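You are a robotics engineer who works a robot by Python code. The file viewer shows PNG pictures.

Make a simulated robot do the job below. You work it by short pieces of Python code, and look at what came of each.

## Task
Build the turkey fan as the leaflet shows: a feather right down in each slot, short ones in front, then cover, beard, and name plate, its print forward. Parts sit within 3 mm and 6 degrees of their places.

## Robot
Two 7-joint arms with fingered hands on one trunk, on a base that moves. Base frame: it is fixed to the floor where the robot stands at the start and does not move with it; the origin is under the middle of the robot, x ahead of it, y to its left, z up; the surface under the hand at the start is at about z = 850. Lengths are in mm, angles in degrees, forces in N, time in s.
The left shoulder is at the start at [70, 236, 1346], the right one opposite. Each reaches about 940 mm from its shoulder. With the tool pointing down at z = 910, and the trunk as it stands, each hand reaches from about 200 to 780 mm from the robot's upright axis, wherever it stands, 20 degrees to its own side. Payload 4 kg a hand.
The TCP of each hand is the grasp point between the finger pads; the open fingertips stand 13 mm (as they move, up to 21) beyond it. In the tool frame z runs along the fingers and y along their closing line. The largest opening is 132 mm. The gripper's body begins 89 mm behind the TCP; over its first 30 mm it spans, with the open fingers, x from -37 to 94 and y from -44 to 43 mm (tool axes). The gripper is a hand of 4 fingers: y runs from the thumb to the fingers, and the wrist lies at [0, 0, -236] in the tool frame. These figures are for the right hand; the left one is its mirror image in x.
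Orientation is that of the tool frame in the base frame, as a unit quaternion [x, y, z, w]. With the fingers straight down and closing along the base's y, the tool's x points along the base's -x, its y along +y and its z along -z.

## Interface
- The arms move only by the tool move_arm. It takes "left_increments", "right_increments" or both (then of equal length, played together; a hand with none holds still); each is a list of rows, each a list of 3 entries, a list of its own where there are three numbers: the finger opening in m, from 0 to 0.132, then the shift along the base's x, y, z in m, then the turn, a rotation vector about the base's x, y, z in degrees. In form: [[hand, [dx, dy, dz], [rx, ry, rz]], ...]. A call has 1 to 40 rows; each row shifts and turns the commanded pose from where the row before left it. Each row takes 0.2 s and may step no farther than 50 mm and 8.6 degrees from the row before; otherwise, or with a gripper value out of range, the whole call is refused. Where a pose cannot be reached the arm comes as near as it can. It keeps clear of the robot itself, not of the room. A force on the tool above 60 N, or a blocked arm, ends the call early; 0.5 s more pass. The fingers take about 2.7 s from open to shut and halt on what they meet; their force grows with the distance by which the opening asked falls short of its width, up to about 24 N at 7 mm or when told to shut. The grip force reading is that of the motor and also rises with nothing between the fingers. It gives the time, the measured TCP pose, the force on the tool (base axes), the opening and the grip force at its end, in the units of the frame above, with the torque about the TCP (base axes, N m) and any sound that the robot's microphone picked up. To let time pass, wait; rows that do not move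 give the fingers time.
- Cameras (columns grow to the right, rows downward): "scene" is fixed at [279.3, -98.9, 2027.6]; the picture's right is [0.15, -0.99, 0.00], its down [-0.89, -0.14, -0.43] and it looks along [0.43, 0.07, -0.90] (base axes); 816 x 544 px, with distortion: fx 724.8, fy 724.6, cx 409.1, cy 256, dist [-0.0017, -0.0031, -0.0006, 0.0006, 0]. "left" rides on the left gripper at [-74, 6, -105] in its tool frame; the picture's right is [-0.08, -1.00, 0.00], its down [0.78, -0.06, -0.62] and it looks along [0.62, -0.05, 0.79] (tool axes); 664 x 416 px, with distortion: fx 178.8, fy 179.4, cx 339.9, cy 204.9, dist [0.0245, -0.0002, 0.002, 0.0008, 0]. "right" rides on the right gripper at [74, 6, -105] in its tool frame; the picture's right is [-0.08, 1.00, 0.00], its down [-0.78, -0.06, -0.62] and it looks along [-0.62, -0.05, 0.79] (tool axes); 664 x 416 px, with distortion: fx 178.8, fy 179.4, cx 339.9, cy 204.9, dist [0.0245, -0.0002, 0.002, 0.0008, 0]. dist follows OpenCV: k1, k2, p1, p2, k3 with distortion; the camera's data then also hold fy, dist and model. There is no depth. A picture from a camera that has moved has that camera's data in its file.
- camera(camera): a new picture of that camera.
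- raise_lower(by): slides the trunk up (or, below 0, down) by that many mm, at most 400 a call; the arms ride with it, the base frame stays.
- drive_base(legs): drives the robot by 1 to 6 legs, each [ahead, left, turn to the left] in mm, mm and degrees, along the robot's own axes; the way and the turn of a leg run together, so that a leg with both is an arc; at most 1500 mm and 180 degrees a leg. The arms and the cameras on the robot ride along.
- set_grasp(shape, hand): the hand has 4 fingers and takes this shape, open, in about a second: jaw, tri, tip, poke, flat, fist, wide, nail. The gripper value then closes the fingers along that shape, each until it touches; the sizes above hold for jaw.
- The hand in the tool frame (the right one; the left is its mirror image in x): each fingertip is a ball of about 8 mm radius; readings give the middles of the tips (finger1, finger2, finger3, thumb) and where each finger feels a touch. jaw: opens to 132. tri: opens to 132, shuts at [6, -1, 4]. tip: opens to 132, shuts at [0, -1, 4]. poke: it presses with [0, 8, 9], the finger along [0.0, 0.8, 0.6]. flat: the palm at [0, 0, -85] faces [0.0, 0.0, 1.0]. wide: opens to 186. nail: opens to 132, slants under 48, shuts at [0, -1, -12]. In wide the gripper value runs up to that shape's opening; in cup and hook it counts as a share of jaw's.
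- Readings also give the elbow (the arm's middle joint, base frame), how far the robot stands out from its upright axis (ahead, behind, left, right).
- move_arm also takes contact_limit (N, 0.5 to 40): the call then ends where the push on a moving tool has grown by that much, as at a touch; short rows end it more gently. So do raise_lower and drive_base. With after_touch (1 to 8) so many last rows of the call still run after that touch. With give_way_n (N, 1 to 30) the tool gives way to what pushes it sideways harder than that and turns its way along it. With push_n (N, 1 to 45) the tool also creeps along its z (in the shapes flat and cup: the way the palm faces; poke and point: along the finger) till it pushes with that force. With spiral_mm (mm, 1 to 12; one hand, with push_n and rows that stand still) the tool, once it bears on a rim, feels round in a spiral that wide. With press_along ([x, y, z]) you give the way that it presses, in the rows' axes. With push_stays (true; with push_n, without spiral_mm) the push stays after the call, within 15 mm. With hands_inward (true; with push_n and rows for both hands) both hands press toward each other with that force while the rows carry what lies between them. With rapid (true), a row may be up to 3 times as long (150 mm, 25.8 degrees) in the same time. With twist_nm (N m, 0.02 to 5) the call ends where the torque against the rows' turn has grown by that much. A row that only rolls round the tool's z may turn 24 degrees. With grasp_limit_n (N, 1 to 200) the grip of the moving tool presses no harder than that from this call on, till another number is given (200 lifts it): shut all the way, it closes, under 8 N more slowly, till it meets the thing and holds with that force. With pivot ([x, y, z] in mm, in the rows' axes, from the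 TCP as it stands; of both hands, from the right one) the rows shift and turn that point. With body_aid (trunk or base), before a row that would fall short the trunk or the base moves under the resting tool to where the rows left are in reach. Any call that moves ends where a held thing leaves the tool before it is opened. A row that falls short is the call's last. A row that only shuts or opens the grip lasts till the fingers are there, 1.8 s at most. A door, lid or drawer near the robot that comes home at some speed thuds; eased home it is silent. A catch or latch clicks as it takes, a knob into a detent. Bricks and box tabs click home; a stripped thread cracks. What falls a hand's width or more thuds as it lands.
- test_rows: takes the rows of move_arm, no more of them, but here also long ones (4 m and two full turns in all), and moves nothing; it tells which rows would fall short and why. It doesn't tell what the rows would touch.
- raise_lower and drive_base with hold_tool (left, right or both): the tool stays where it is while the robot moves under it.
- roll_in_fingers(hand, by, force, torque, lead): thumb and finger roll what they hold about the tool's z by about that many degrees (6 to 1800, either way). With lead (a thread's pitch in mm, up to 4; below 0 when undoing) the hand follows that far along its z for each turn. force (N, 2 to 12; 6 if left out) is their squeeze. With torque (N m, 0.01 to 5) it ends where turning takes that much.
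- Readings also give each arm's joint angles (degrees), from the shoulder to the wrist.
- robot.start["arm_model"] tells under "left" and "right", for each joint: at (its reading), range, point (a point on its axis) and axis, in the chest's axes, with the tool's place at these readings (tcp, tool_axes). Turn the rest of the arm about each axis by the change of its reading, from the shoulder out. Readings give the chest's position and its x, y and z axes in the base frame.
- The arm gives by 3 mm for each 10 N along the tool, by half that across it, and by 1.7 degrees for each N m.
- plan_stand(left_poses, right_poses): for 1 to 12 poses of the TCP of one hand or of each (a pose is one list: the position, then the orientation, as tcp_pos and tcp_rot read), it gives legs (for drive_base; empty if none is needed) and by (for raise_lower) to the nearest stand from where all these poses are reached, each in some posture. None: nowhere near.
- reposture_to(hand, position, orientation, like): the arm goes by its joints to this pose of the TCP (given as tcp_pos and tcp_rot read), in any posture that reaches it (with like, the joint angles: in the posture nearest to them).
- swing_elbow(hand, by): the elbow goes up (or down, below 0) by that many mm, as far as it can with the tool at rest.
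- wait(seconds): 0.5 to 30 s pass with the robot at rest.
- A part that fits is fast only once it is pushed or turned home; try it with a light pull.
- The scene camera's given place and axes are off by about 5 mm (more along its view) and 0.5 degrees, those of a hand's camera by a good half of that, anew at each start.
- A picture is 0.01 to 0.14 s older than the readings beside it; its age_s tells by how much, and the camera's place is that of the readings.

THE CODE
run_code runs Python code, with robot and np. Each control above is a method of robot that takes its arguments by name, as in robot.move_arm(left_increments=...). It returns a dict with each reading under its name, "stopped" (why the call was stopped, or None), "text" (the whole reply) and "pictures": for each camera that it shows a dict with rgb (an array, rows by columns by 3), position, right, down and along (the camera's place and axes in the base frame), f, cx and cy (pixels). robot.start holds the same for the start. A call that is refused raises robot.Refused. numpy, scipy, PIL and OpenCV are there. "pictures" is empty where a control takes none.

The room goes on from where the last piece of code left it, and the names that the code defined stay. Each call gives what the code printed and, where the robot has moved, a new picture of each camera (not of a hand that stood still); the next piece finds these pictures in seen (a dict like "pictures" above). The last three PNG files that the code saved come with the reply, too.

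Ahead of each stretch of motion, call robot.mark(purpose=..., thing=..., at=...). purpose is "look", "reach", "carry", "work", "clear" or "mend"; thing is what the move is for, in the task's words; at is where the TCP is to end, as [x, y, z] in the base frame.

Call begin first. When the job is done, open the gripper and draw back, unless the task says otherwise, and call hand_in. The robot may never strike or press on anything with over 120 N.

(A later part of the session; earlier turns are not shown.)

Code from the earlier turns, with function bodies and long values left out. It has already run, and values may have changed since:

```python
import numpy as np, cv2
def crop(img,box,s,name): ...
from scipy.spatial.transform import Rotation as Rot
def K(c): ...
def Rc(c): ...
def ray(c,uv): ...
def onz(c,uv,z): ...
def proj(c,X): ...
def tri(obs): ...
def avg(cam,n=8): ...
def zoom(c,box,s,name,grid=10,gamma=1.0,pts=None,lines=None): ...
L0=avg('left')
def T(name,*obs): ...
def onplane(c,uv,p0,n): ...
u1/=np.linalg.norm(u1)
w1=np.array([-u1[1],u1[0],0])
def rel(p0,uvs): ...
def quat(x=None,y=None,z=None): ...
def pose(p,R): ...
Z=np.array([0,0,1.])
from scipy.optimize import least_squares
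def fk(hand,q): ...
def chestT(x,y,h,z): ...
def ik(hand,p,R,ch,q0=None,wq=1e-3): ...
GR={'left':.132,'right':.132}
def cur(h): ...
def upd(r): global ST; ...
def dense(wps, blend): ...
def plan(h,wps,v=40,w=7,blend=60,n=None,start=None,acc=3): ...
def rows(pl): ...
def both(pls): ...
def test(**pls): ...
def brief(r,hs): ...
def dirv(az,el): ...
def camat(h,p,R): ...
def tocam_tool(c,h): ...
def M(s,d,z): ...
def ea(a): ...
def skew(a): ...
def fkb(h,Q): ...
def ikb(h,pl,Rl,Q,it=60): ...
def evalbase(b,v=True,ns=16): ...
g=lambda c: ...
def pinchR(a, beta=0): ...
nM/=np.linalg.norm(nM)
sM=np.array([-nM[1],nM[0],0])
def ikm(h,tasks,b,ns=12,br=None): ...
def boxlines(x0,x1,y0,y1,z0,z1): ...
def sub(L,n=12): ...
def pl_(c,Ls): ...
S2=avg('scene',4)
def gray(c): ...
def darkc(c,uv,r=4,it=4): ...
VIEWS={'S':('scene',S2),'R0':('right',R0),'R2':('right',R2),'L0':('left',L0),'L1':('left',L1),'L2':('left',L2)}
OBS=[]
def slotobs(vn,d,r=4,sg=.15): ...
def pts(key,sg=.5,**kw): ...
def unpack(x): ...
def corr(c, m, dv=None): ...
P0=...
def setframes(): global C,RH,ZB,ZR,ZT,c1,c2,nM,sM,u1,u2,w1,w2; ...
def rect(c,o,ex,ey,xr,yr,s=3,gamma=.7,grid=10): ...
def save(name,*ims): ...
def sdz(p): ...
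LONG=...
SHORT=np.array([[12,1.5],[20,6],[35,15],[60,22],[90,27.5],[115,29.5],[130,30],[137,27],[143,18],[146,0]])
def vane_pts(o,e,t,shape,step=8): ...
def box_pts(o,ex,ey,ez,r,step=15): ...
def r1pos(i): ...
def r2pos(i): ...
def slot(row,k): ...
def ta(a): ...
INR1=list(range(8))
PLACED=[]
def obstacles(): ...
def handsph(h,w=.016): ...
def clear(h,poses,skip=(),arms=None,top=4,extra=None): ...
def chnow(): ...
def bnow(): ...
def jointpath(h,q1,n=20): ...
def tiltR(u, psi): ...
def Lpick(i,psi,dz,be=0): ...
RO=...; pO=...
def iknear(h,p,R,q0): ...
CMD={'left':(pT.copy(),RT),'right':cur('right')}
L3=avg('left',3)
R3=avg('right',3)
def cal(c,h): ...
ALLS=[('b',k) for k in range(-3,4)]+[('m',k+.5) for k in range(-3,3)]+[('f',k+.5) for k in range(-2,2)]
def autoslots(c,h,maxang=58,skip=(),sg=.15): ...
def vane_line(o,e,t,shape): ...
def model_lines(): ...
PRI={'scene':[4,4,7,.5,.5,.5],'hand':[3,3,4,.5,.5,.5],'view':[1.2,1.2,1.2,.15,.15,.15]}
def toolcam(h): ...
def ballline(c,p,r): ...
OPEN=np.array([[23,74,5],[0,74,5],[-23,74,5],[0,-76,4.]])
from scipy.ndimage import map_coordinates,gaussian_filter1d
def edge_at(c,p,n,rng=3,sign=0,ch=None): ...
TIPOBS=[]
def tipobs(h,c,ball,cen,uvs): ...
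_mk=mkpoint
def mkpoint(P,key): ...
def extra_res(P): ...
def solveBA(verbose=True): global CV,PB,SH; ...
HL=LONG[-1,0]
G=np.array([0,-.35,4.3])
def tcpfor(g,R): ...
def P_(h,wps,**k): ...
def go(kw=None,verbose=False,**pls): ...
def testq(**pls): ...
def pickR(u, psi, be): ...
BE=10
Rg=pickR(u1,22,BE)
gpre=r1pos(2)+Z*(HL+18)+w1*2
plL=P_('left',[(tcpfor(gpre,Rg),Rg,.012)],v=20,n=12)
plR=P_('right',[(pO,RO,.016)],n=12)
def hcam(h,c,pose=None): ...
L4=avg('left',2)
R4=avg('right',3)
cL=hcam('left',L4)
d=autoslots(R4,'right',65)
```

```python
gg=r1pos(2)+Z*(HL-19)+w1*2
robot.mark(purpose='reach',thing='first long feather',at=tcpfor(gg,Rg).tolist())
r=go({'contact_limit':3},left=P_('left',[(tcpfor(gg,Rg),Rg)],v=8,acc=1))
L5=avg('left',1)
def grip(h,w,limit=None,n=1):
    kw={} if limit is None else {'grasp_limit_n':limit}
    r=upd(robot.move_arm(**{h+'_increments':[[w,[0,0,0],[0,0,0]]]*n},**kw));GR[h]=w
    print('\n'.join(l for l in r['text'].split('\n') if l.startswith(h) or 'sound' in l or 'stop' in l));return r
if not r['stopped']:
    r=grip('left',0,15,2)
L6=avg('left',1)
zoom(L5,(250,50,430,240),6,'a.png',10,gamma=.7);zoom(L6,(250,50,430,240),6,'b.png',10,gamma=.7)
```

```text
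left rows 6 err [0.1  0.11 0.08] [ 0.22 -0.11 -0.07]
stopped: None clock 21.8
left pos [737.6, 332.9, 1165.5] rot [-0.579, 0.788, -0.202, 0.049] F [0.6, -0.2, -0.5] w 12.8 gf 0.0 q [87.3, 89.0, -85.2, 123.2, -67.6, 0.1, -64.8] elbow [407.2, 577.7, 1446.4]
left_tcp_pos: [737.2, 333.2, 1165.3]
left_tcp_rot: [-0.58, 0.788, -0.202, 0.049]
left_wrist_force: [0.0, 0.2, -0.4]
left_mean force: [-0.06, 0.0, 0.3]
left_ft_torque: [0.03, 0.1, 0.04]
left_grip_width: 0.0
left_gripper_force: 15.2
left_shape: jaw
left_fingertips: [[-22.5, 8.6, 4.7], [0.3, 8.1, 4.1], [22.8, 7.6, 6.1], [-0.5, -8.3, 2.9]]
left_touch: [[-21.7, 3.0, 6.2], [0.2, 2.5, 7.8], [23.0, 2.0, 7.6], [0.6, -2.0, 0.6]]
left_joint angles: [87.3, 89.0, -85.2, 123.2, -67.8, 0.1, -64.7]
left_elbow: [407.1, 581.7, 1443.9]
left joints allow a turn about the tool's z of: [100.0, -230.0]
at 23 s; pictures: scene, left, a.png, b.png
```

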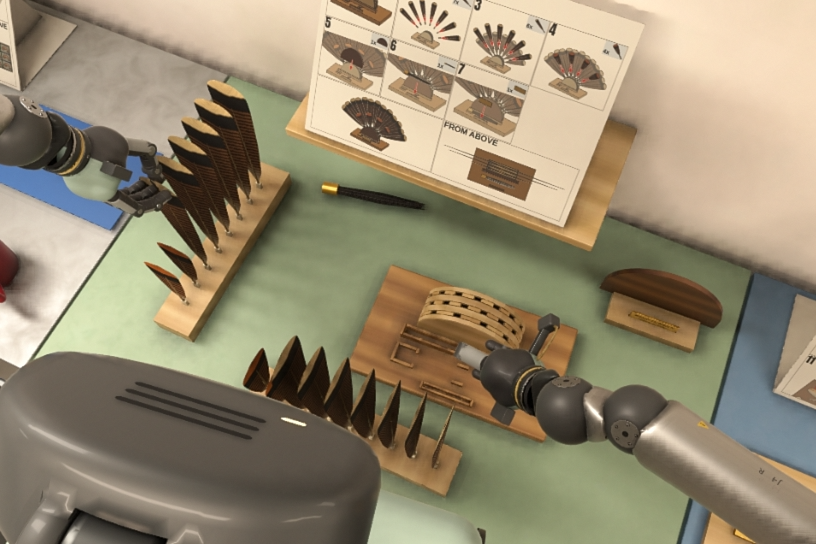

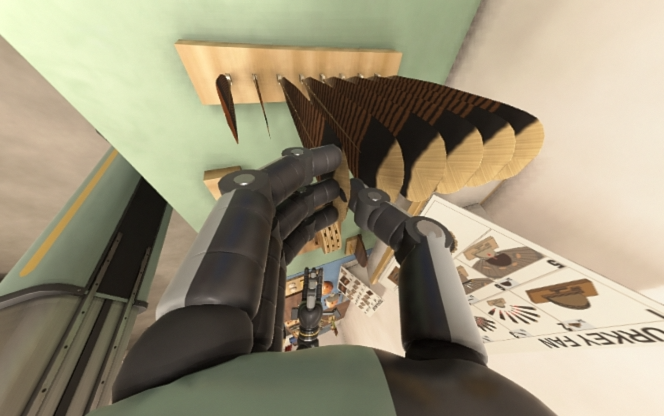

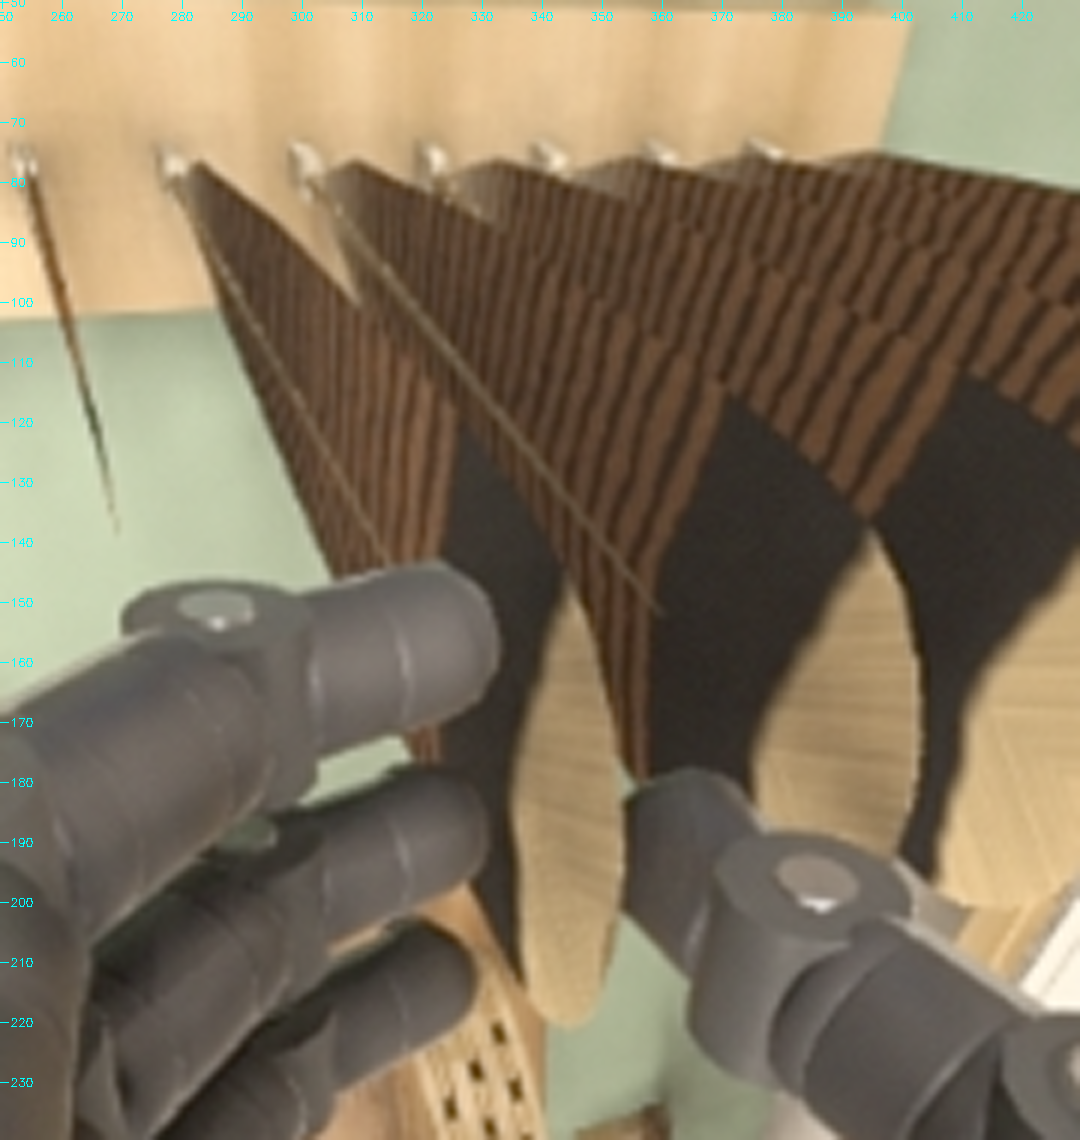

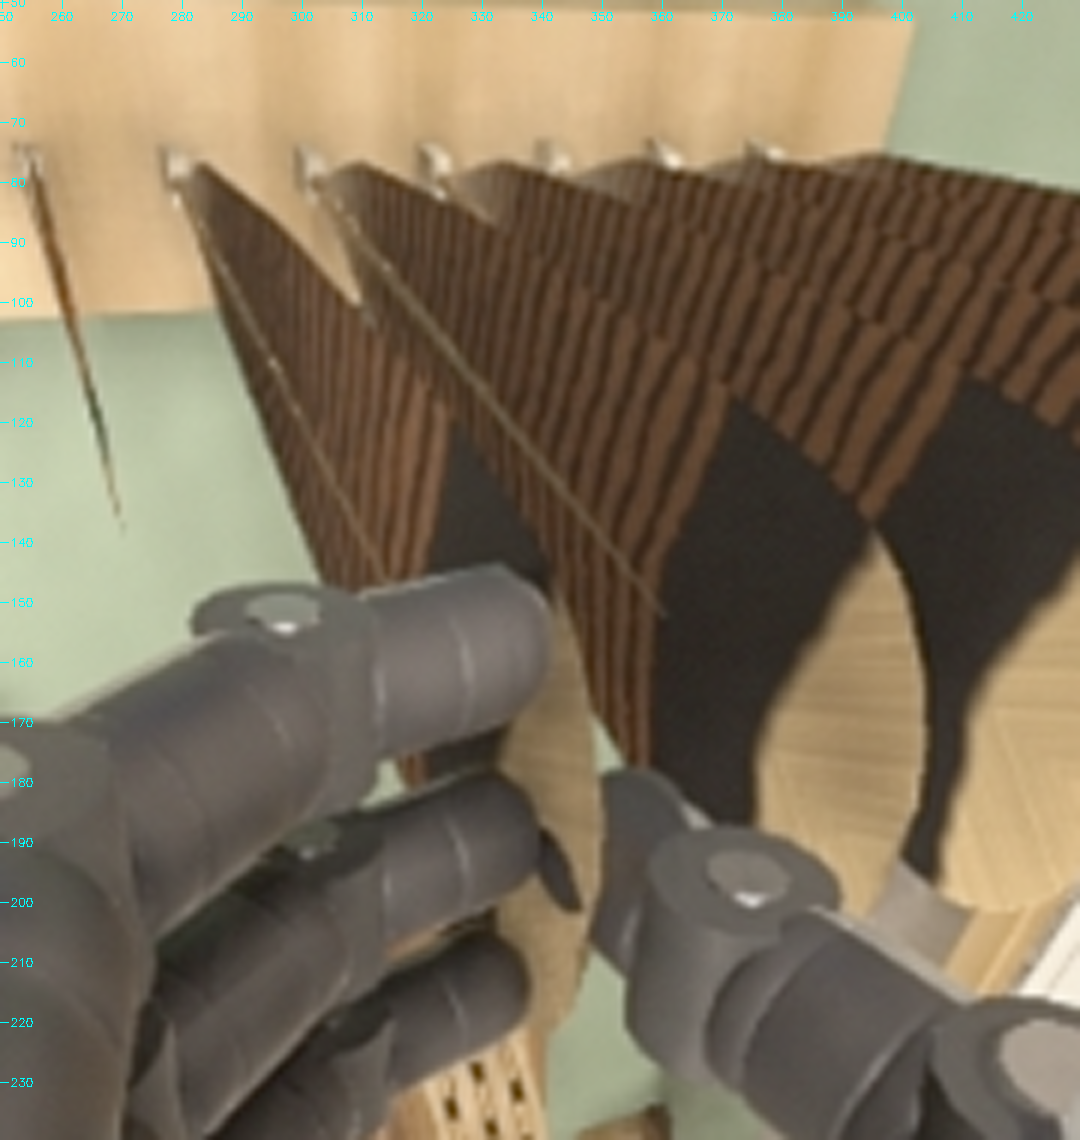

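```python
def liftwps(g,u,be,psi_end=-4):
    W=[]
    for dz,du,psi in((7,0,15),(16,0,2),(30,-2,psi_end),(55,-8,psi_end)):
        R=pickR(u,psi,be);W.append((tcpfor(g+Z*dz+u*du,R),R))
    return W
pl=P_('left',liftwps(gg,u1,BE),v=10,w=5,blend=5,acc=1)
clear('left',pl,skip=['r1_2'])
if testq(left=pl):
    robot.mark(purpose='carry',thing='first long feather',at=pl[-1][0].tolist())
    r=go(left=pl,verbose=True)
    INR1.remove(2)
L7=avg('left',2);R7=avg('right',2);S7=avg('scene',1)
zoom(L7,(250,20,430,240),6,'a.png',10,gamma=.7);zoom(R7,(0,20,260,200),6,'b.png',20,gamma=.7);zoom(S7,(100,130,260,300),7,'c.png',10,gamma=.7)
```

```text
left clear [('r1_3', 6.3, 3, 50), ('r1_4', 34.3, 4, 53), ('r1_5', 61.1, 5, 56), ('r1_6', 91.2, 5, 56)]
['every row is in reach']
left rows 9 err [-0.38 -1.31 -0.98] [ 0.05 -0.01  0.11]
clock: 25.5
left_tcp_pos: [731.2, 333.1, 1219.9]
left_tcp_rot: [-0.607, 0.789, -0.025, -0.09]
left_wrist_force: [0.0, 0.5, 0.7]
left_ft_torque: [-0.02, -0.01, 0.03]
left_grip_width: 0.0
left_gripper_force: 15.2
left_shape: jaw
left_fingertips: [[-23.2, 8.2, 3.9], [0.3, 8.1, 4.1], [22.8, 7.6, 6.1], [-0.1, -5.7, 2.8]]
left_touch: [[-22.5, 2.0, 3.4], [0.2, 2.8, 3.8], [22.9, 1.7, 3.9], [0.5, -0.1, 3.3]]
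left_joint angles: [129.9, 63.9, -127.1, 103.9, -84.3, 26.4, -61.1]
left_elbow: [509.4, 520.1, 1541.2]
right_tcp_pos: [608.3, -145.2, 1021.2]
right_tcp_rot: [0.936, -0.097, 0.214, -0.26]
right_wrist_force: [0.2, -0.5, 0.5]
right_ft_torque: [0.0, -0.01, 0.01]
right_grip_width: 18.0
right_gripper_force: 0.0
right_shape: jaw
right_fingertips: [[23.1, 16.1, 5.4], [0.2, 15.9, 4.8], [-22.9, 15.8, 5.4], [0.1, -17.6, 3.3]]
right_joint angles: [47.1, 65.4, -84.8, 132.1, -26.9, -31.4, -142.8]
right_elbow: [339.8, -541.9, 1327.8]
left joints allow a turn about the tool's z of: [110.0, -230.0]
trunk travel left (down, up): [-924.0, 16.0]
robot x, y, heading: [221.8, 17.7, -7.9]
stands out: [541.0, 288.0, 617.0, 606.0]
chest position: [221.6, 19.7, 1443.1]
chest axes: [[0.9898, -0.1423, -0.0028], [0.1423, 0.9898, -0.0003], [0.0028, -0.0001, 1.0]]
at 25 s; pictures: scene, left, a.png, b.png, c.png
```

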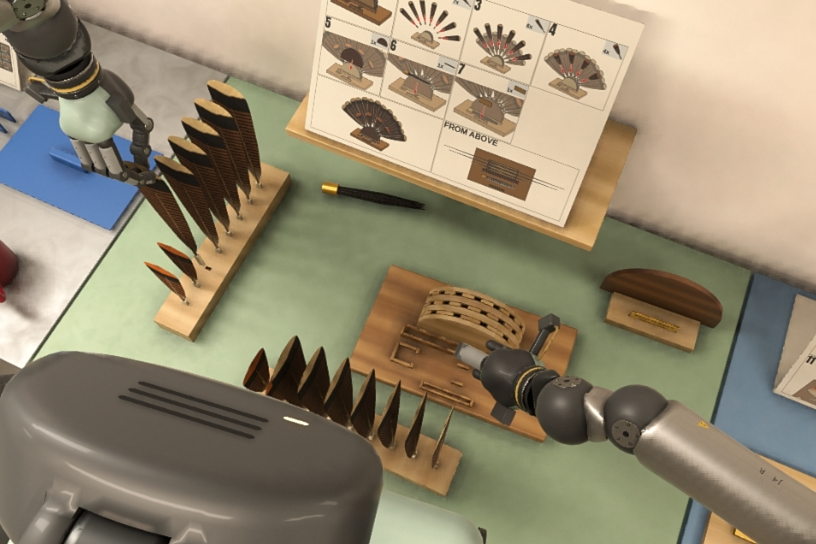

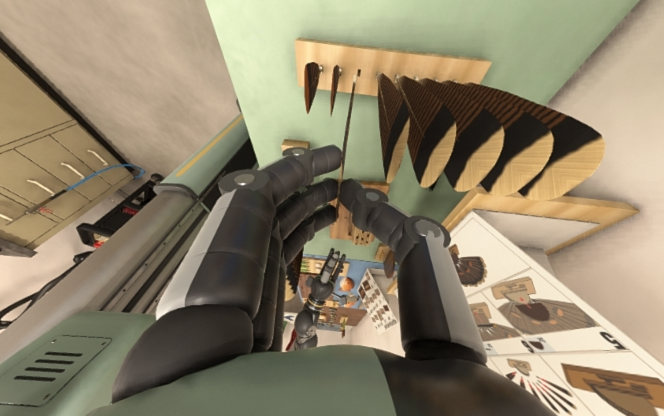

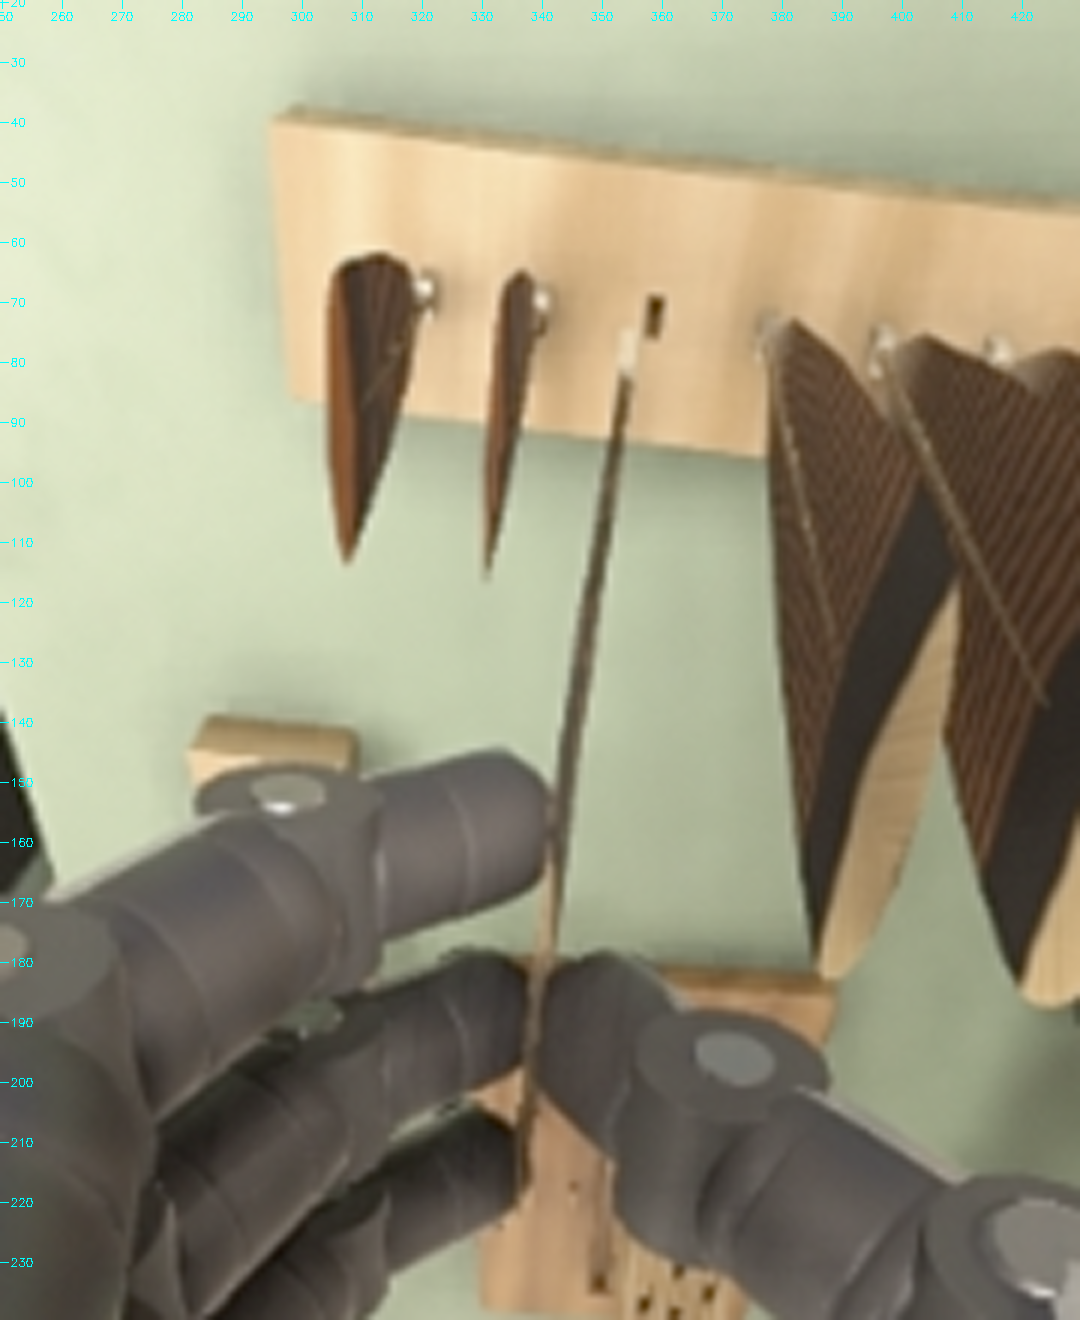

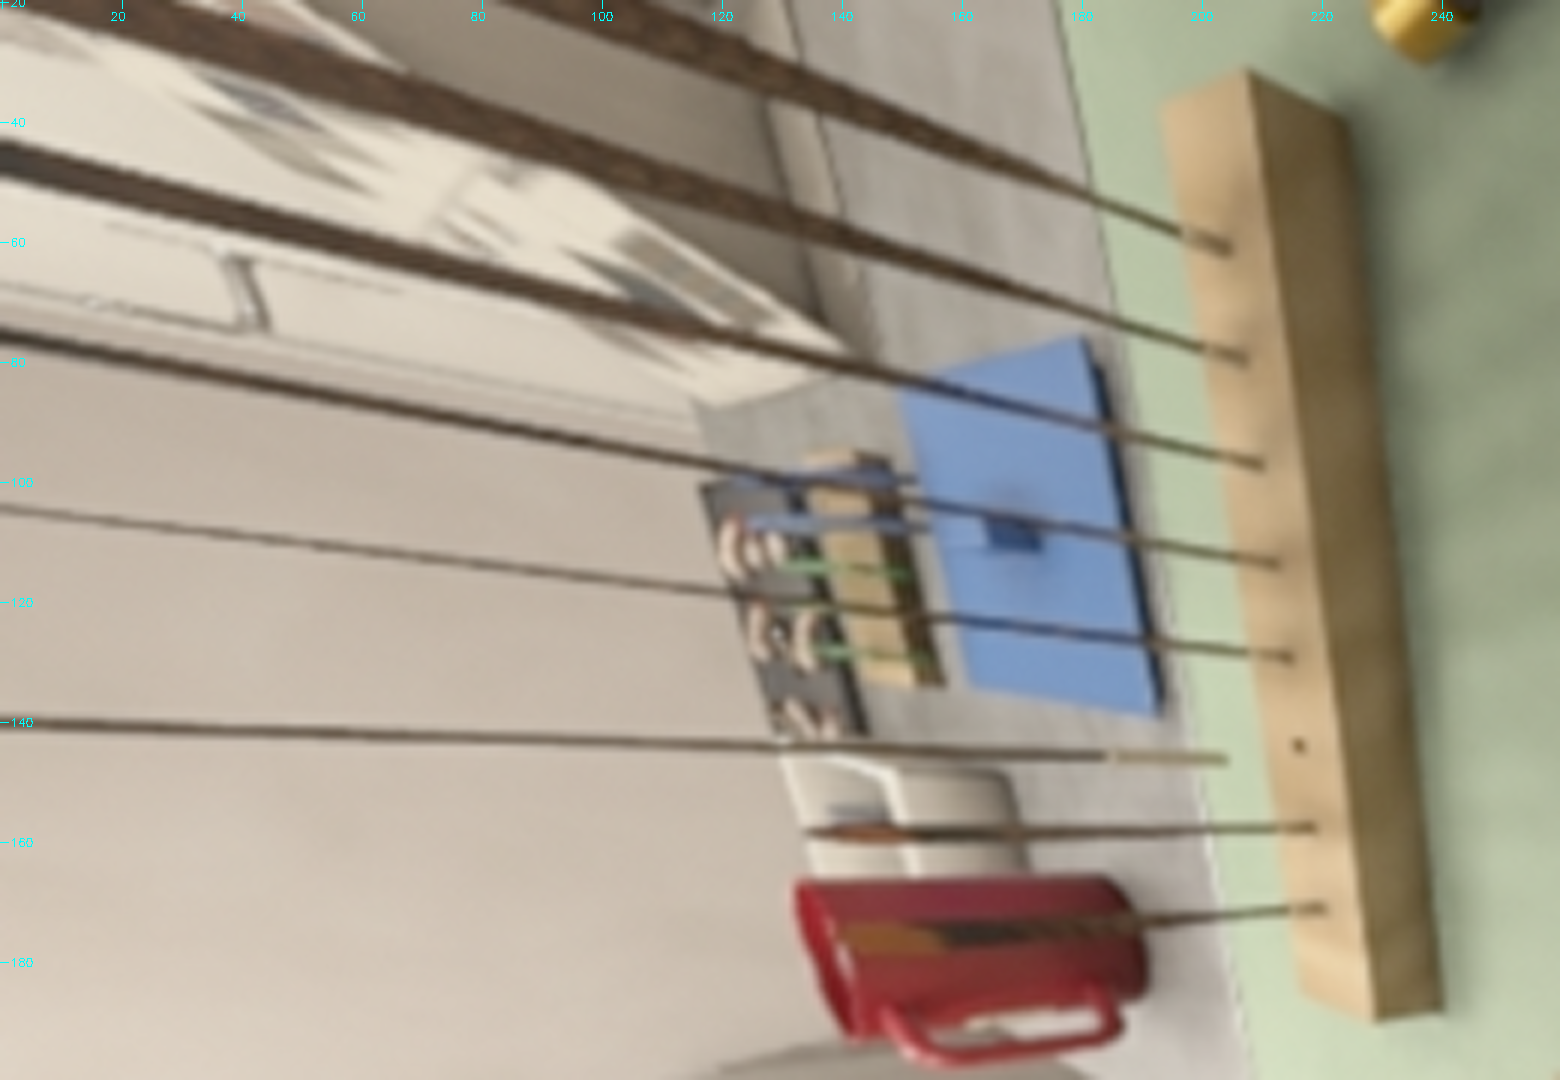

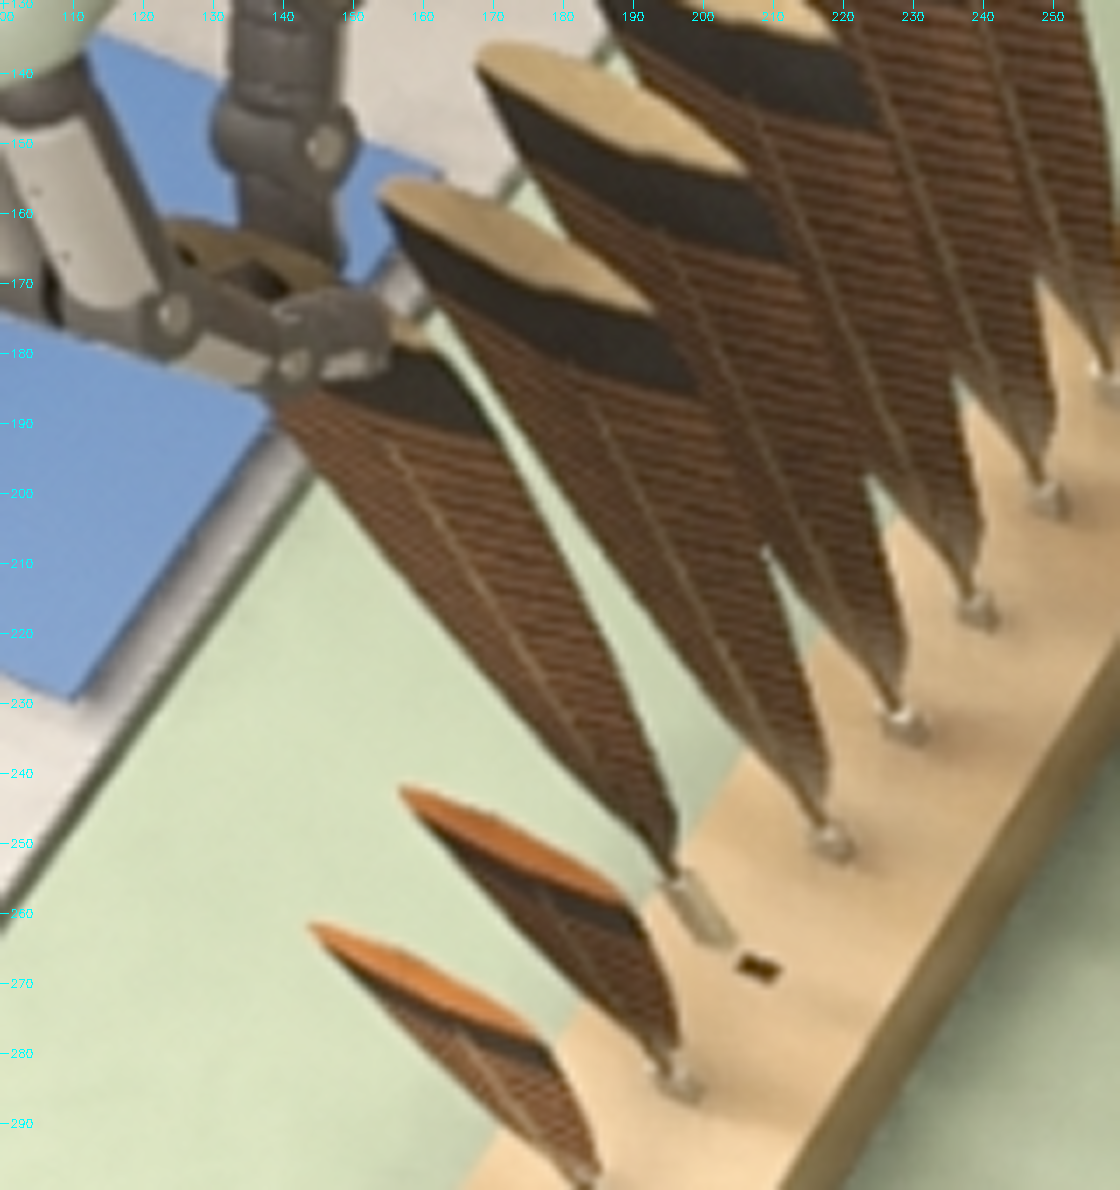

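```python
VIEWS['R4']=('right',R4)
for k,(a,b) in d.items():OBS.append(('R4',k,a,.4))
pts('bBL',R4=(294,67.3));pts('r1FR',R4=(207.3,31));pts('r1FL',R4=(193.3,37));pts('r1FR0',R4=(224.7,39.5));pts('r1NR',R4=(229,189.8));pts('r1NR0',R4=(240.3,188));pts('r1NL',R4=(216.8,185.3))
solveBA(False);print(PB['hub'],PB['vR4'],PB['left'],PB['right'])
cR=dict(CV['R4'],**{k:R7[k] for k in('rgb','f32')});cS=dict(CV['S'],**{k:S7[k] for k in('rgb','f32')});cL=hcam('left',L7)
tip,e=tri([(cR,(204,146.2)),(cS,(202.3,264.6)),(cL,(354.3,75.8))]);print(tip,e,tip-r1pos(2),(tip-r1pos(2))@u1,(tip-r1pos(2))@w1)
top,e=tri([(cR,(184.2,145.6)),(cS,(196.3,255.3)),(cL,(353.9,81.3))]);print(top,e,top-tip)
hole,e=tri([(cR,(216.2,144)),(cS,(208,268)),(cL,(358.8,72.3))]);print(hole-r1pos(2),e)
p,R=CMD['left'];print('tip in tool',R.inv().apply(tip-p),np.linalg.norm(tip-p))
```

```text
[ 714.72 -138.    893.86  -12.01   85.12   17.93   21.71   29.62] [-0.63  0.36 -0.97  0.11  0.07 -0.07] [-0.33  0.71  6.83 -0.31 -0.11  0.2 ] [-1.11  3.56  0.55  0.06  0.1  -0.02]
[731.15 331.11 913.37] [array([ 0.14, -0.2 ]), array([-0.47, -0.05]), array([-0.12,  0.42])] [-7.26  1.34 29.66] -7.353553583696961 -0.6433807337526662
[731.11 331.59 952.11] [array([ 0.61, -0.19]), array([-0.89, -0.65]), array([-0.48,  0.92])] [-0.04  0.48 38.73]
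[-0.34 -0.13  1.27] [array([-0.08, -0.38]), array([ 0.02, -0.01]), array([-0.5 , -0.01])]
tip in tool [-50.02 -21.91 302.64] 307.52229029126704
at 25 s; pictures: none, as the robot has not moved
```

```python
FL=HL+25  # tip to top
def frameR(e,n):
    e=np.array(e)/np.linalg.norm(e);n=np.array(n)-e*(e@n);n/=np.linalg.norm(n);return Rot.from_matrix(np.c_[n,np.cross(e,n),e])  # columns n,t,e
HELD={}
def setheld(h,tip,e,n):
    p,R=CMD[h];HELD[h]=(R.inv().apply(tip-p),R.inv()*frameR(e,n))
def handfor(h,tip,Rf):
    t,Ro=HELD[h];R=Rf*Ro.inv();return (np.array(tip)-R.apply(t),R)
def heldnow(h,pose=None):
    p,R=pose or CMD[h];t,Ro=HELD[h];return p+R.apply(t),R*Ro
def heldsph(h,shape=LONG):
    t,Ro=HELD[h];P=vane_pts(np.array([0,0,25.]),Z,np.array([0,1.,0]),shape,12);P=np.r_[P,[[0,0,0],[0,0,12]]]
    return np.c_[t+Ro.apply(P),np.full(len(P),1.5)]
setheld('left',tip,Z,u1)
ps,a=slot('b',0);Rf=frameR(ea(a),nM)
wps=[handfor('left',tip-w1*100+Z*25,frameR(Z,u1)),handfor('left',ps+Z*45+sM*70,Rf),handfor('left',ps+Z*10,Rf)]
pl=P_('left',wps,v=40,blend=[60,35])
clear('left',pl,extra=heldsph('left'),top=6)
if testq(left=pl):
    robot.mark(purpose='carry',thing='first long feather',at=pl[-1][0].tolist())
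    r=go(left=pl)
def look(h='left',obs='right',n=2):
    global cS,cO,cH
    s=avg('scene',1);cS=dict(CV['S'],rgb=s['rgb'],f32=s['f32'])
    cO=cal(avg(obs,n),obs) if obs else None
    cH=hcam(h,avg(h,n))
look()
zoom(cO,(270,0,420,120),9,'a.png',10,gamma=.8);zoom(cS,(440,250,520,330),14,'b.png',10,gamma=.8);zoom(cH,(310,40,400,130),12,'c.png',10,gamma=.8)
```

```text
left clear [('hub', 9.0, 16, 207), ('r1_1', 27.1, 1, 79), ('rack1', 29.0, 0, 207), ('r1_3', 40.0, 0, 47), ('r1_4', 61.7, 0, 52), ('r1_0', 63.1, 1, 79)]
['every row is in reach']
left rows 16 err [-0.05  0.18  0.52] [-0.08 -0.3  -0.07]
stopped: None clock 29.8
left pos [714.9, -134.5, 1297.0] rot [-0.629, 0.772, -0.03, -0.088] F [0.7, 0.0, -0.7] w 0.0 gf 14.7 q [122.3, 2.8, -107.5, 82.5, -67.9, 39.7, -8.7] elbow [615.9, 188.7, 1619.3]
at 30 s; pictures: scene, left, a.png, b.png, c.png
```

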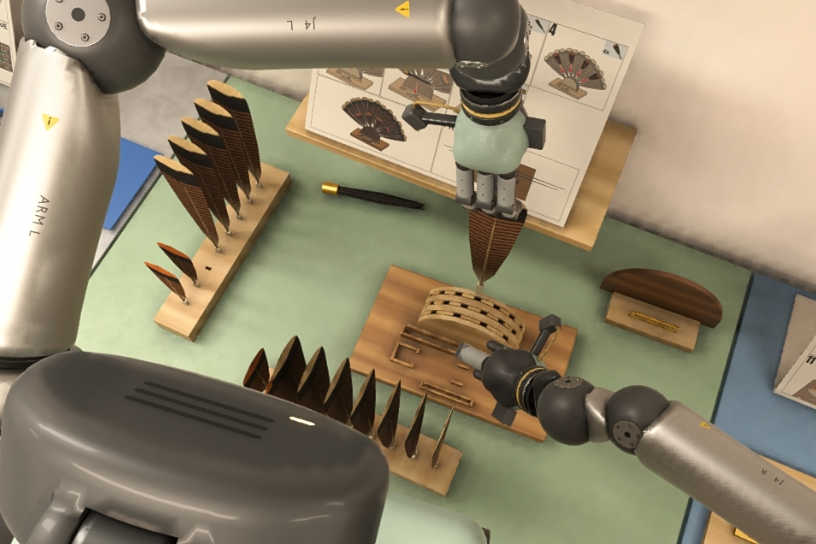

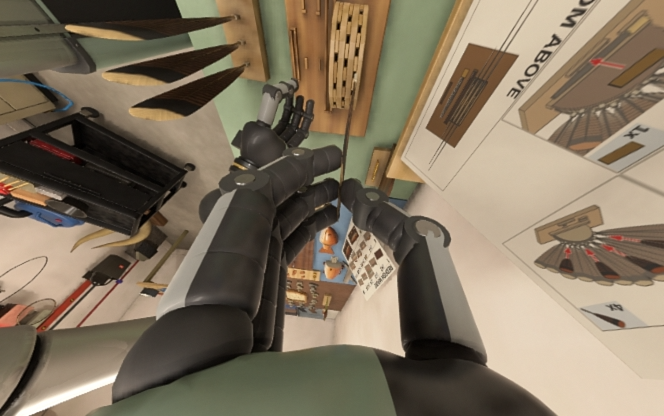

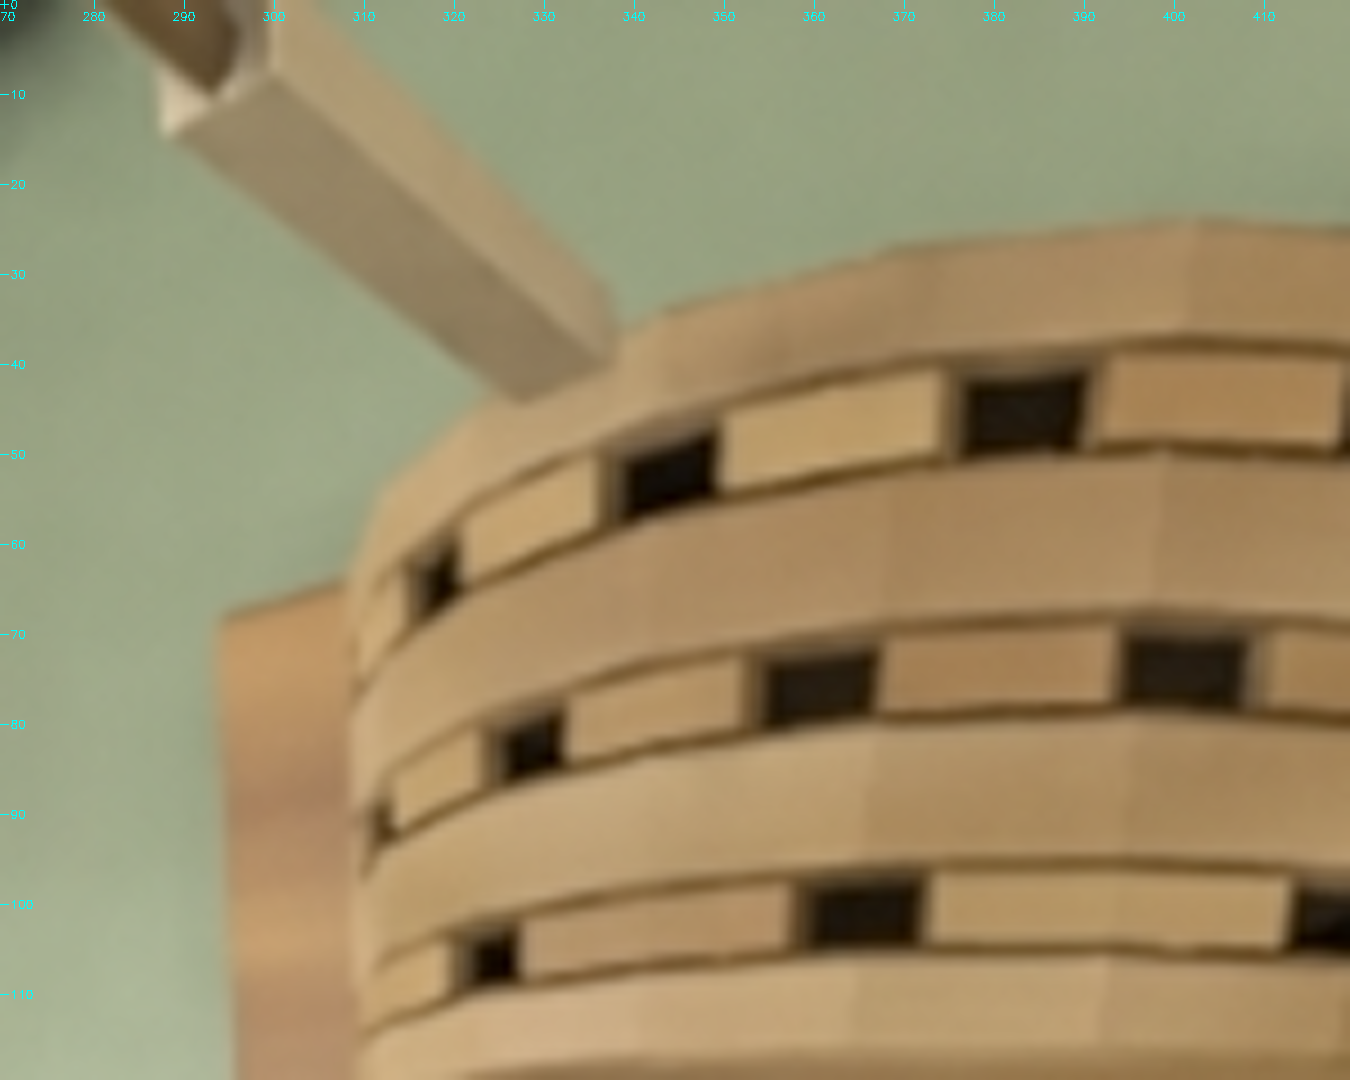

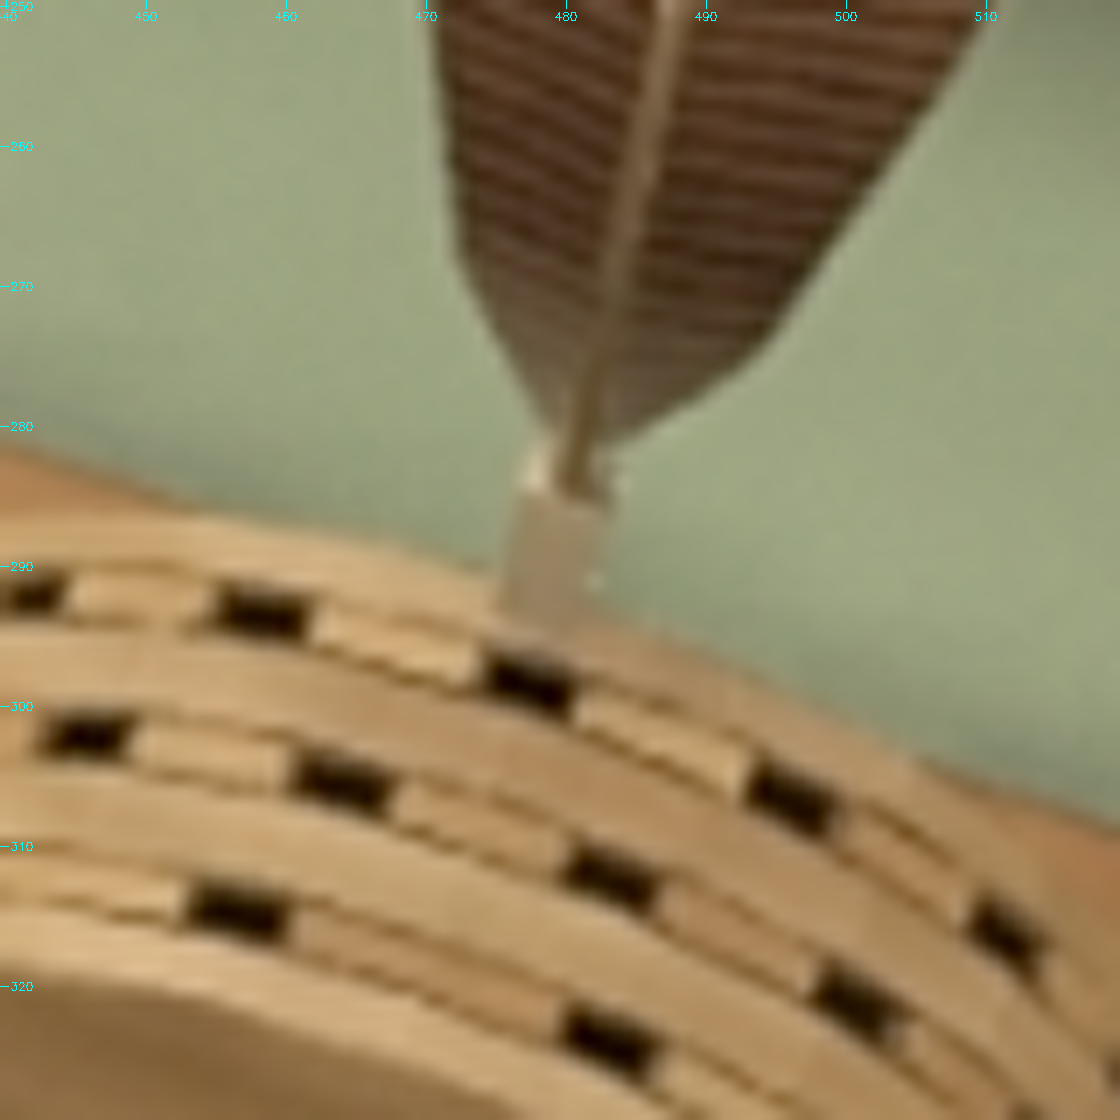

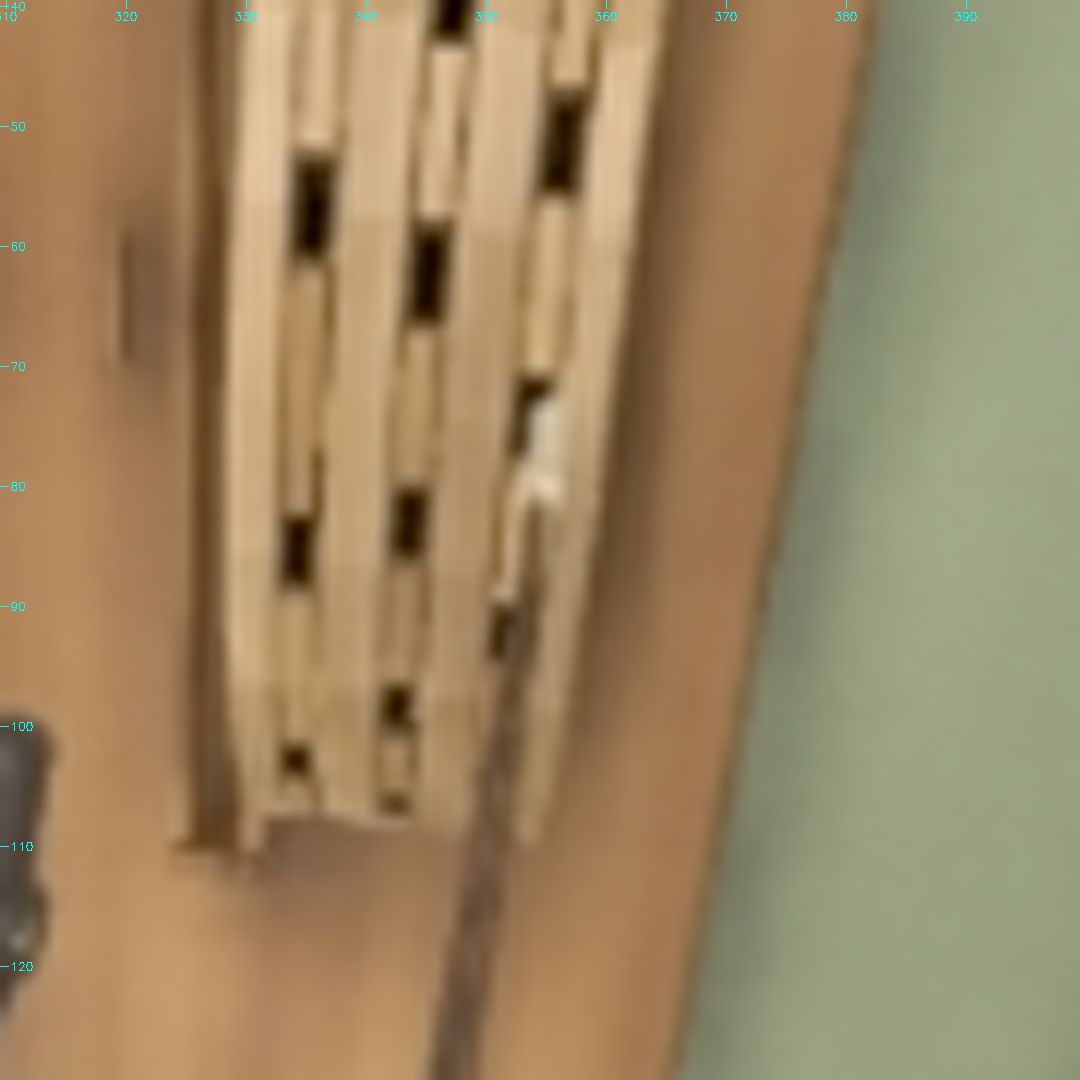

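```python
def register(c,skip=(),pri=(1.5,1.5,1.5,.15,.15,.15),maxang=62,verbose=True,extra=()):
    c0=c
    for it in range(2):
        X=[];U=[]
        for k in ALLS:
            if k in skip or k in PLACED: continue
            p,a=slot(*k);v=c['position']-p;dist=np.linalg.norm(v)
            if v@ea(a)/dist<np.cos(np.radians(maxang)):continue
            uv=proj(c,p);r=int(np.clip(np.linalg.norm(proj(c,p+ta(a)*6)-uv)+1.2,2,10))
            if not(r+3<uv[0]<c['rgb'].shape[1]-r-3 and r+3<uv[1]<c['rgb'].shape[0]-r-3):continue
            m=darkc(c,uv,r,6)
            if np.isfinite(m).all() and np.linalg.norm(m-uv)<r+1:X.append(p);U.append(m)
        for p,m in extra:X.append(p);U.append(np.array(m))
        X=np.array(X);U=np.array(U)
        def f(x):
            e=((proj(corr(c0,x),X)-U)/.2).ravel();return np.r_[e/(1+(e/1.5)**2)**.4,x/pri]
        s=least_squares(f,np.r_[np.zeros(6)] if it==0 else s.x);c=corr(c0,s.x)
    e=proj(c,X)-U
    if verbose:print('reg n',len(X),'corr',s.x,'med',np.median(np.abs(e)).round(2),'max',np.abs(e).max().round(2))
    return c
rS=register(cS,[('b',0)],pri=(.3,.3,.3,.02,.02,.02));rO=register(cO);rH=register(cH,[('b',0),('b',-1)],pri=(1.5,1.5,1.5,.3,.3,.3))
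ps,a=slot('b',0)
def qpt(x,sn,st,h):  # x: t,d,r,w,th,len,yaw
    n=Rot.from_rotvec(ea(a)*np.radians(x[6])).apply(nM);t=np.cross(ea(a),n)
    return ps+ta(a)*x[0]+nM*x[1]+ea(a)*(x[2]+(x[5] if h=='top' else h))+n*sn*x[4]/2+t*st*x[3]/2
ob=[(rO,(-1,1,'top'),(288.8,15.2)),(rO,(-1,-1,'top'),(299.8,8.3)),(rO,(1,1,'top'),(287.6,5.8)),(rO,(-1,1,0),(327.3,44.8)),(rO,(-1,-1,0),(338.5,39.5)),(rO,(1,-1,0),(338,32)),
    (rS,(-1,1,'top'),(476.6,284.4)),(rS,(-1,-1,'top'),(483,286.5)),(rS,(1,1,'top'),(477.5,281.6)),(rS,(-1,1,0),(475,293.6)),(rH,(0,1,0),(355.2,72.7)),(rH,(0,1,'top'),(354.8,77.5))]
f=lambda x:np.concatenate([proj(c,qpt(x,*k))-uv for c,k,uv in ob])
s=least_squares(f,[0,1,10,9,4,40,0]);print(s.x,f(s.x).round(1))
```

```text
reg n 13 corr [-0.    0.03  0.   -0.   -0.    0.  ] med 0.09 max 0.35
reg n 11 corr [-0.54  0.21  0.28  0.04  0.04 -0.03] med 0.15 max 0.73
reg n 10 corr [ 0.09  1.09 -0.68  0.08 -0.01  0.17] med 0.08 max 0.58
[ 1.1   3.13 14.36 10.25  4.57 37.1   4.31] [ 0.   0.2  1.2 -1.1  0.3 -0.4 -0.6  0.7 -0.8  0.9 -0.5  0.6 -0.1 -0.3  0.1 -0.6 -0.2 -0.2 -0.4  0.   0.5  0.1  0.4  1.2]
at 30 s; pictures: none, as the robot has not moved
```

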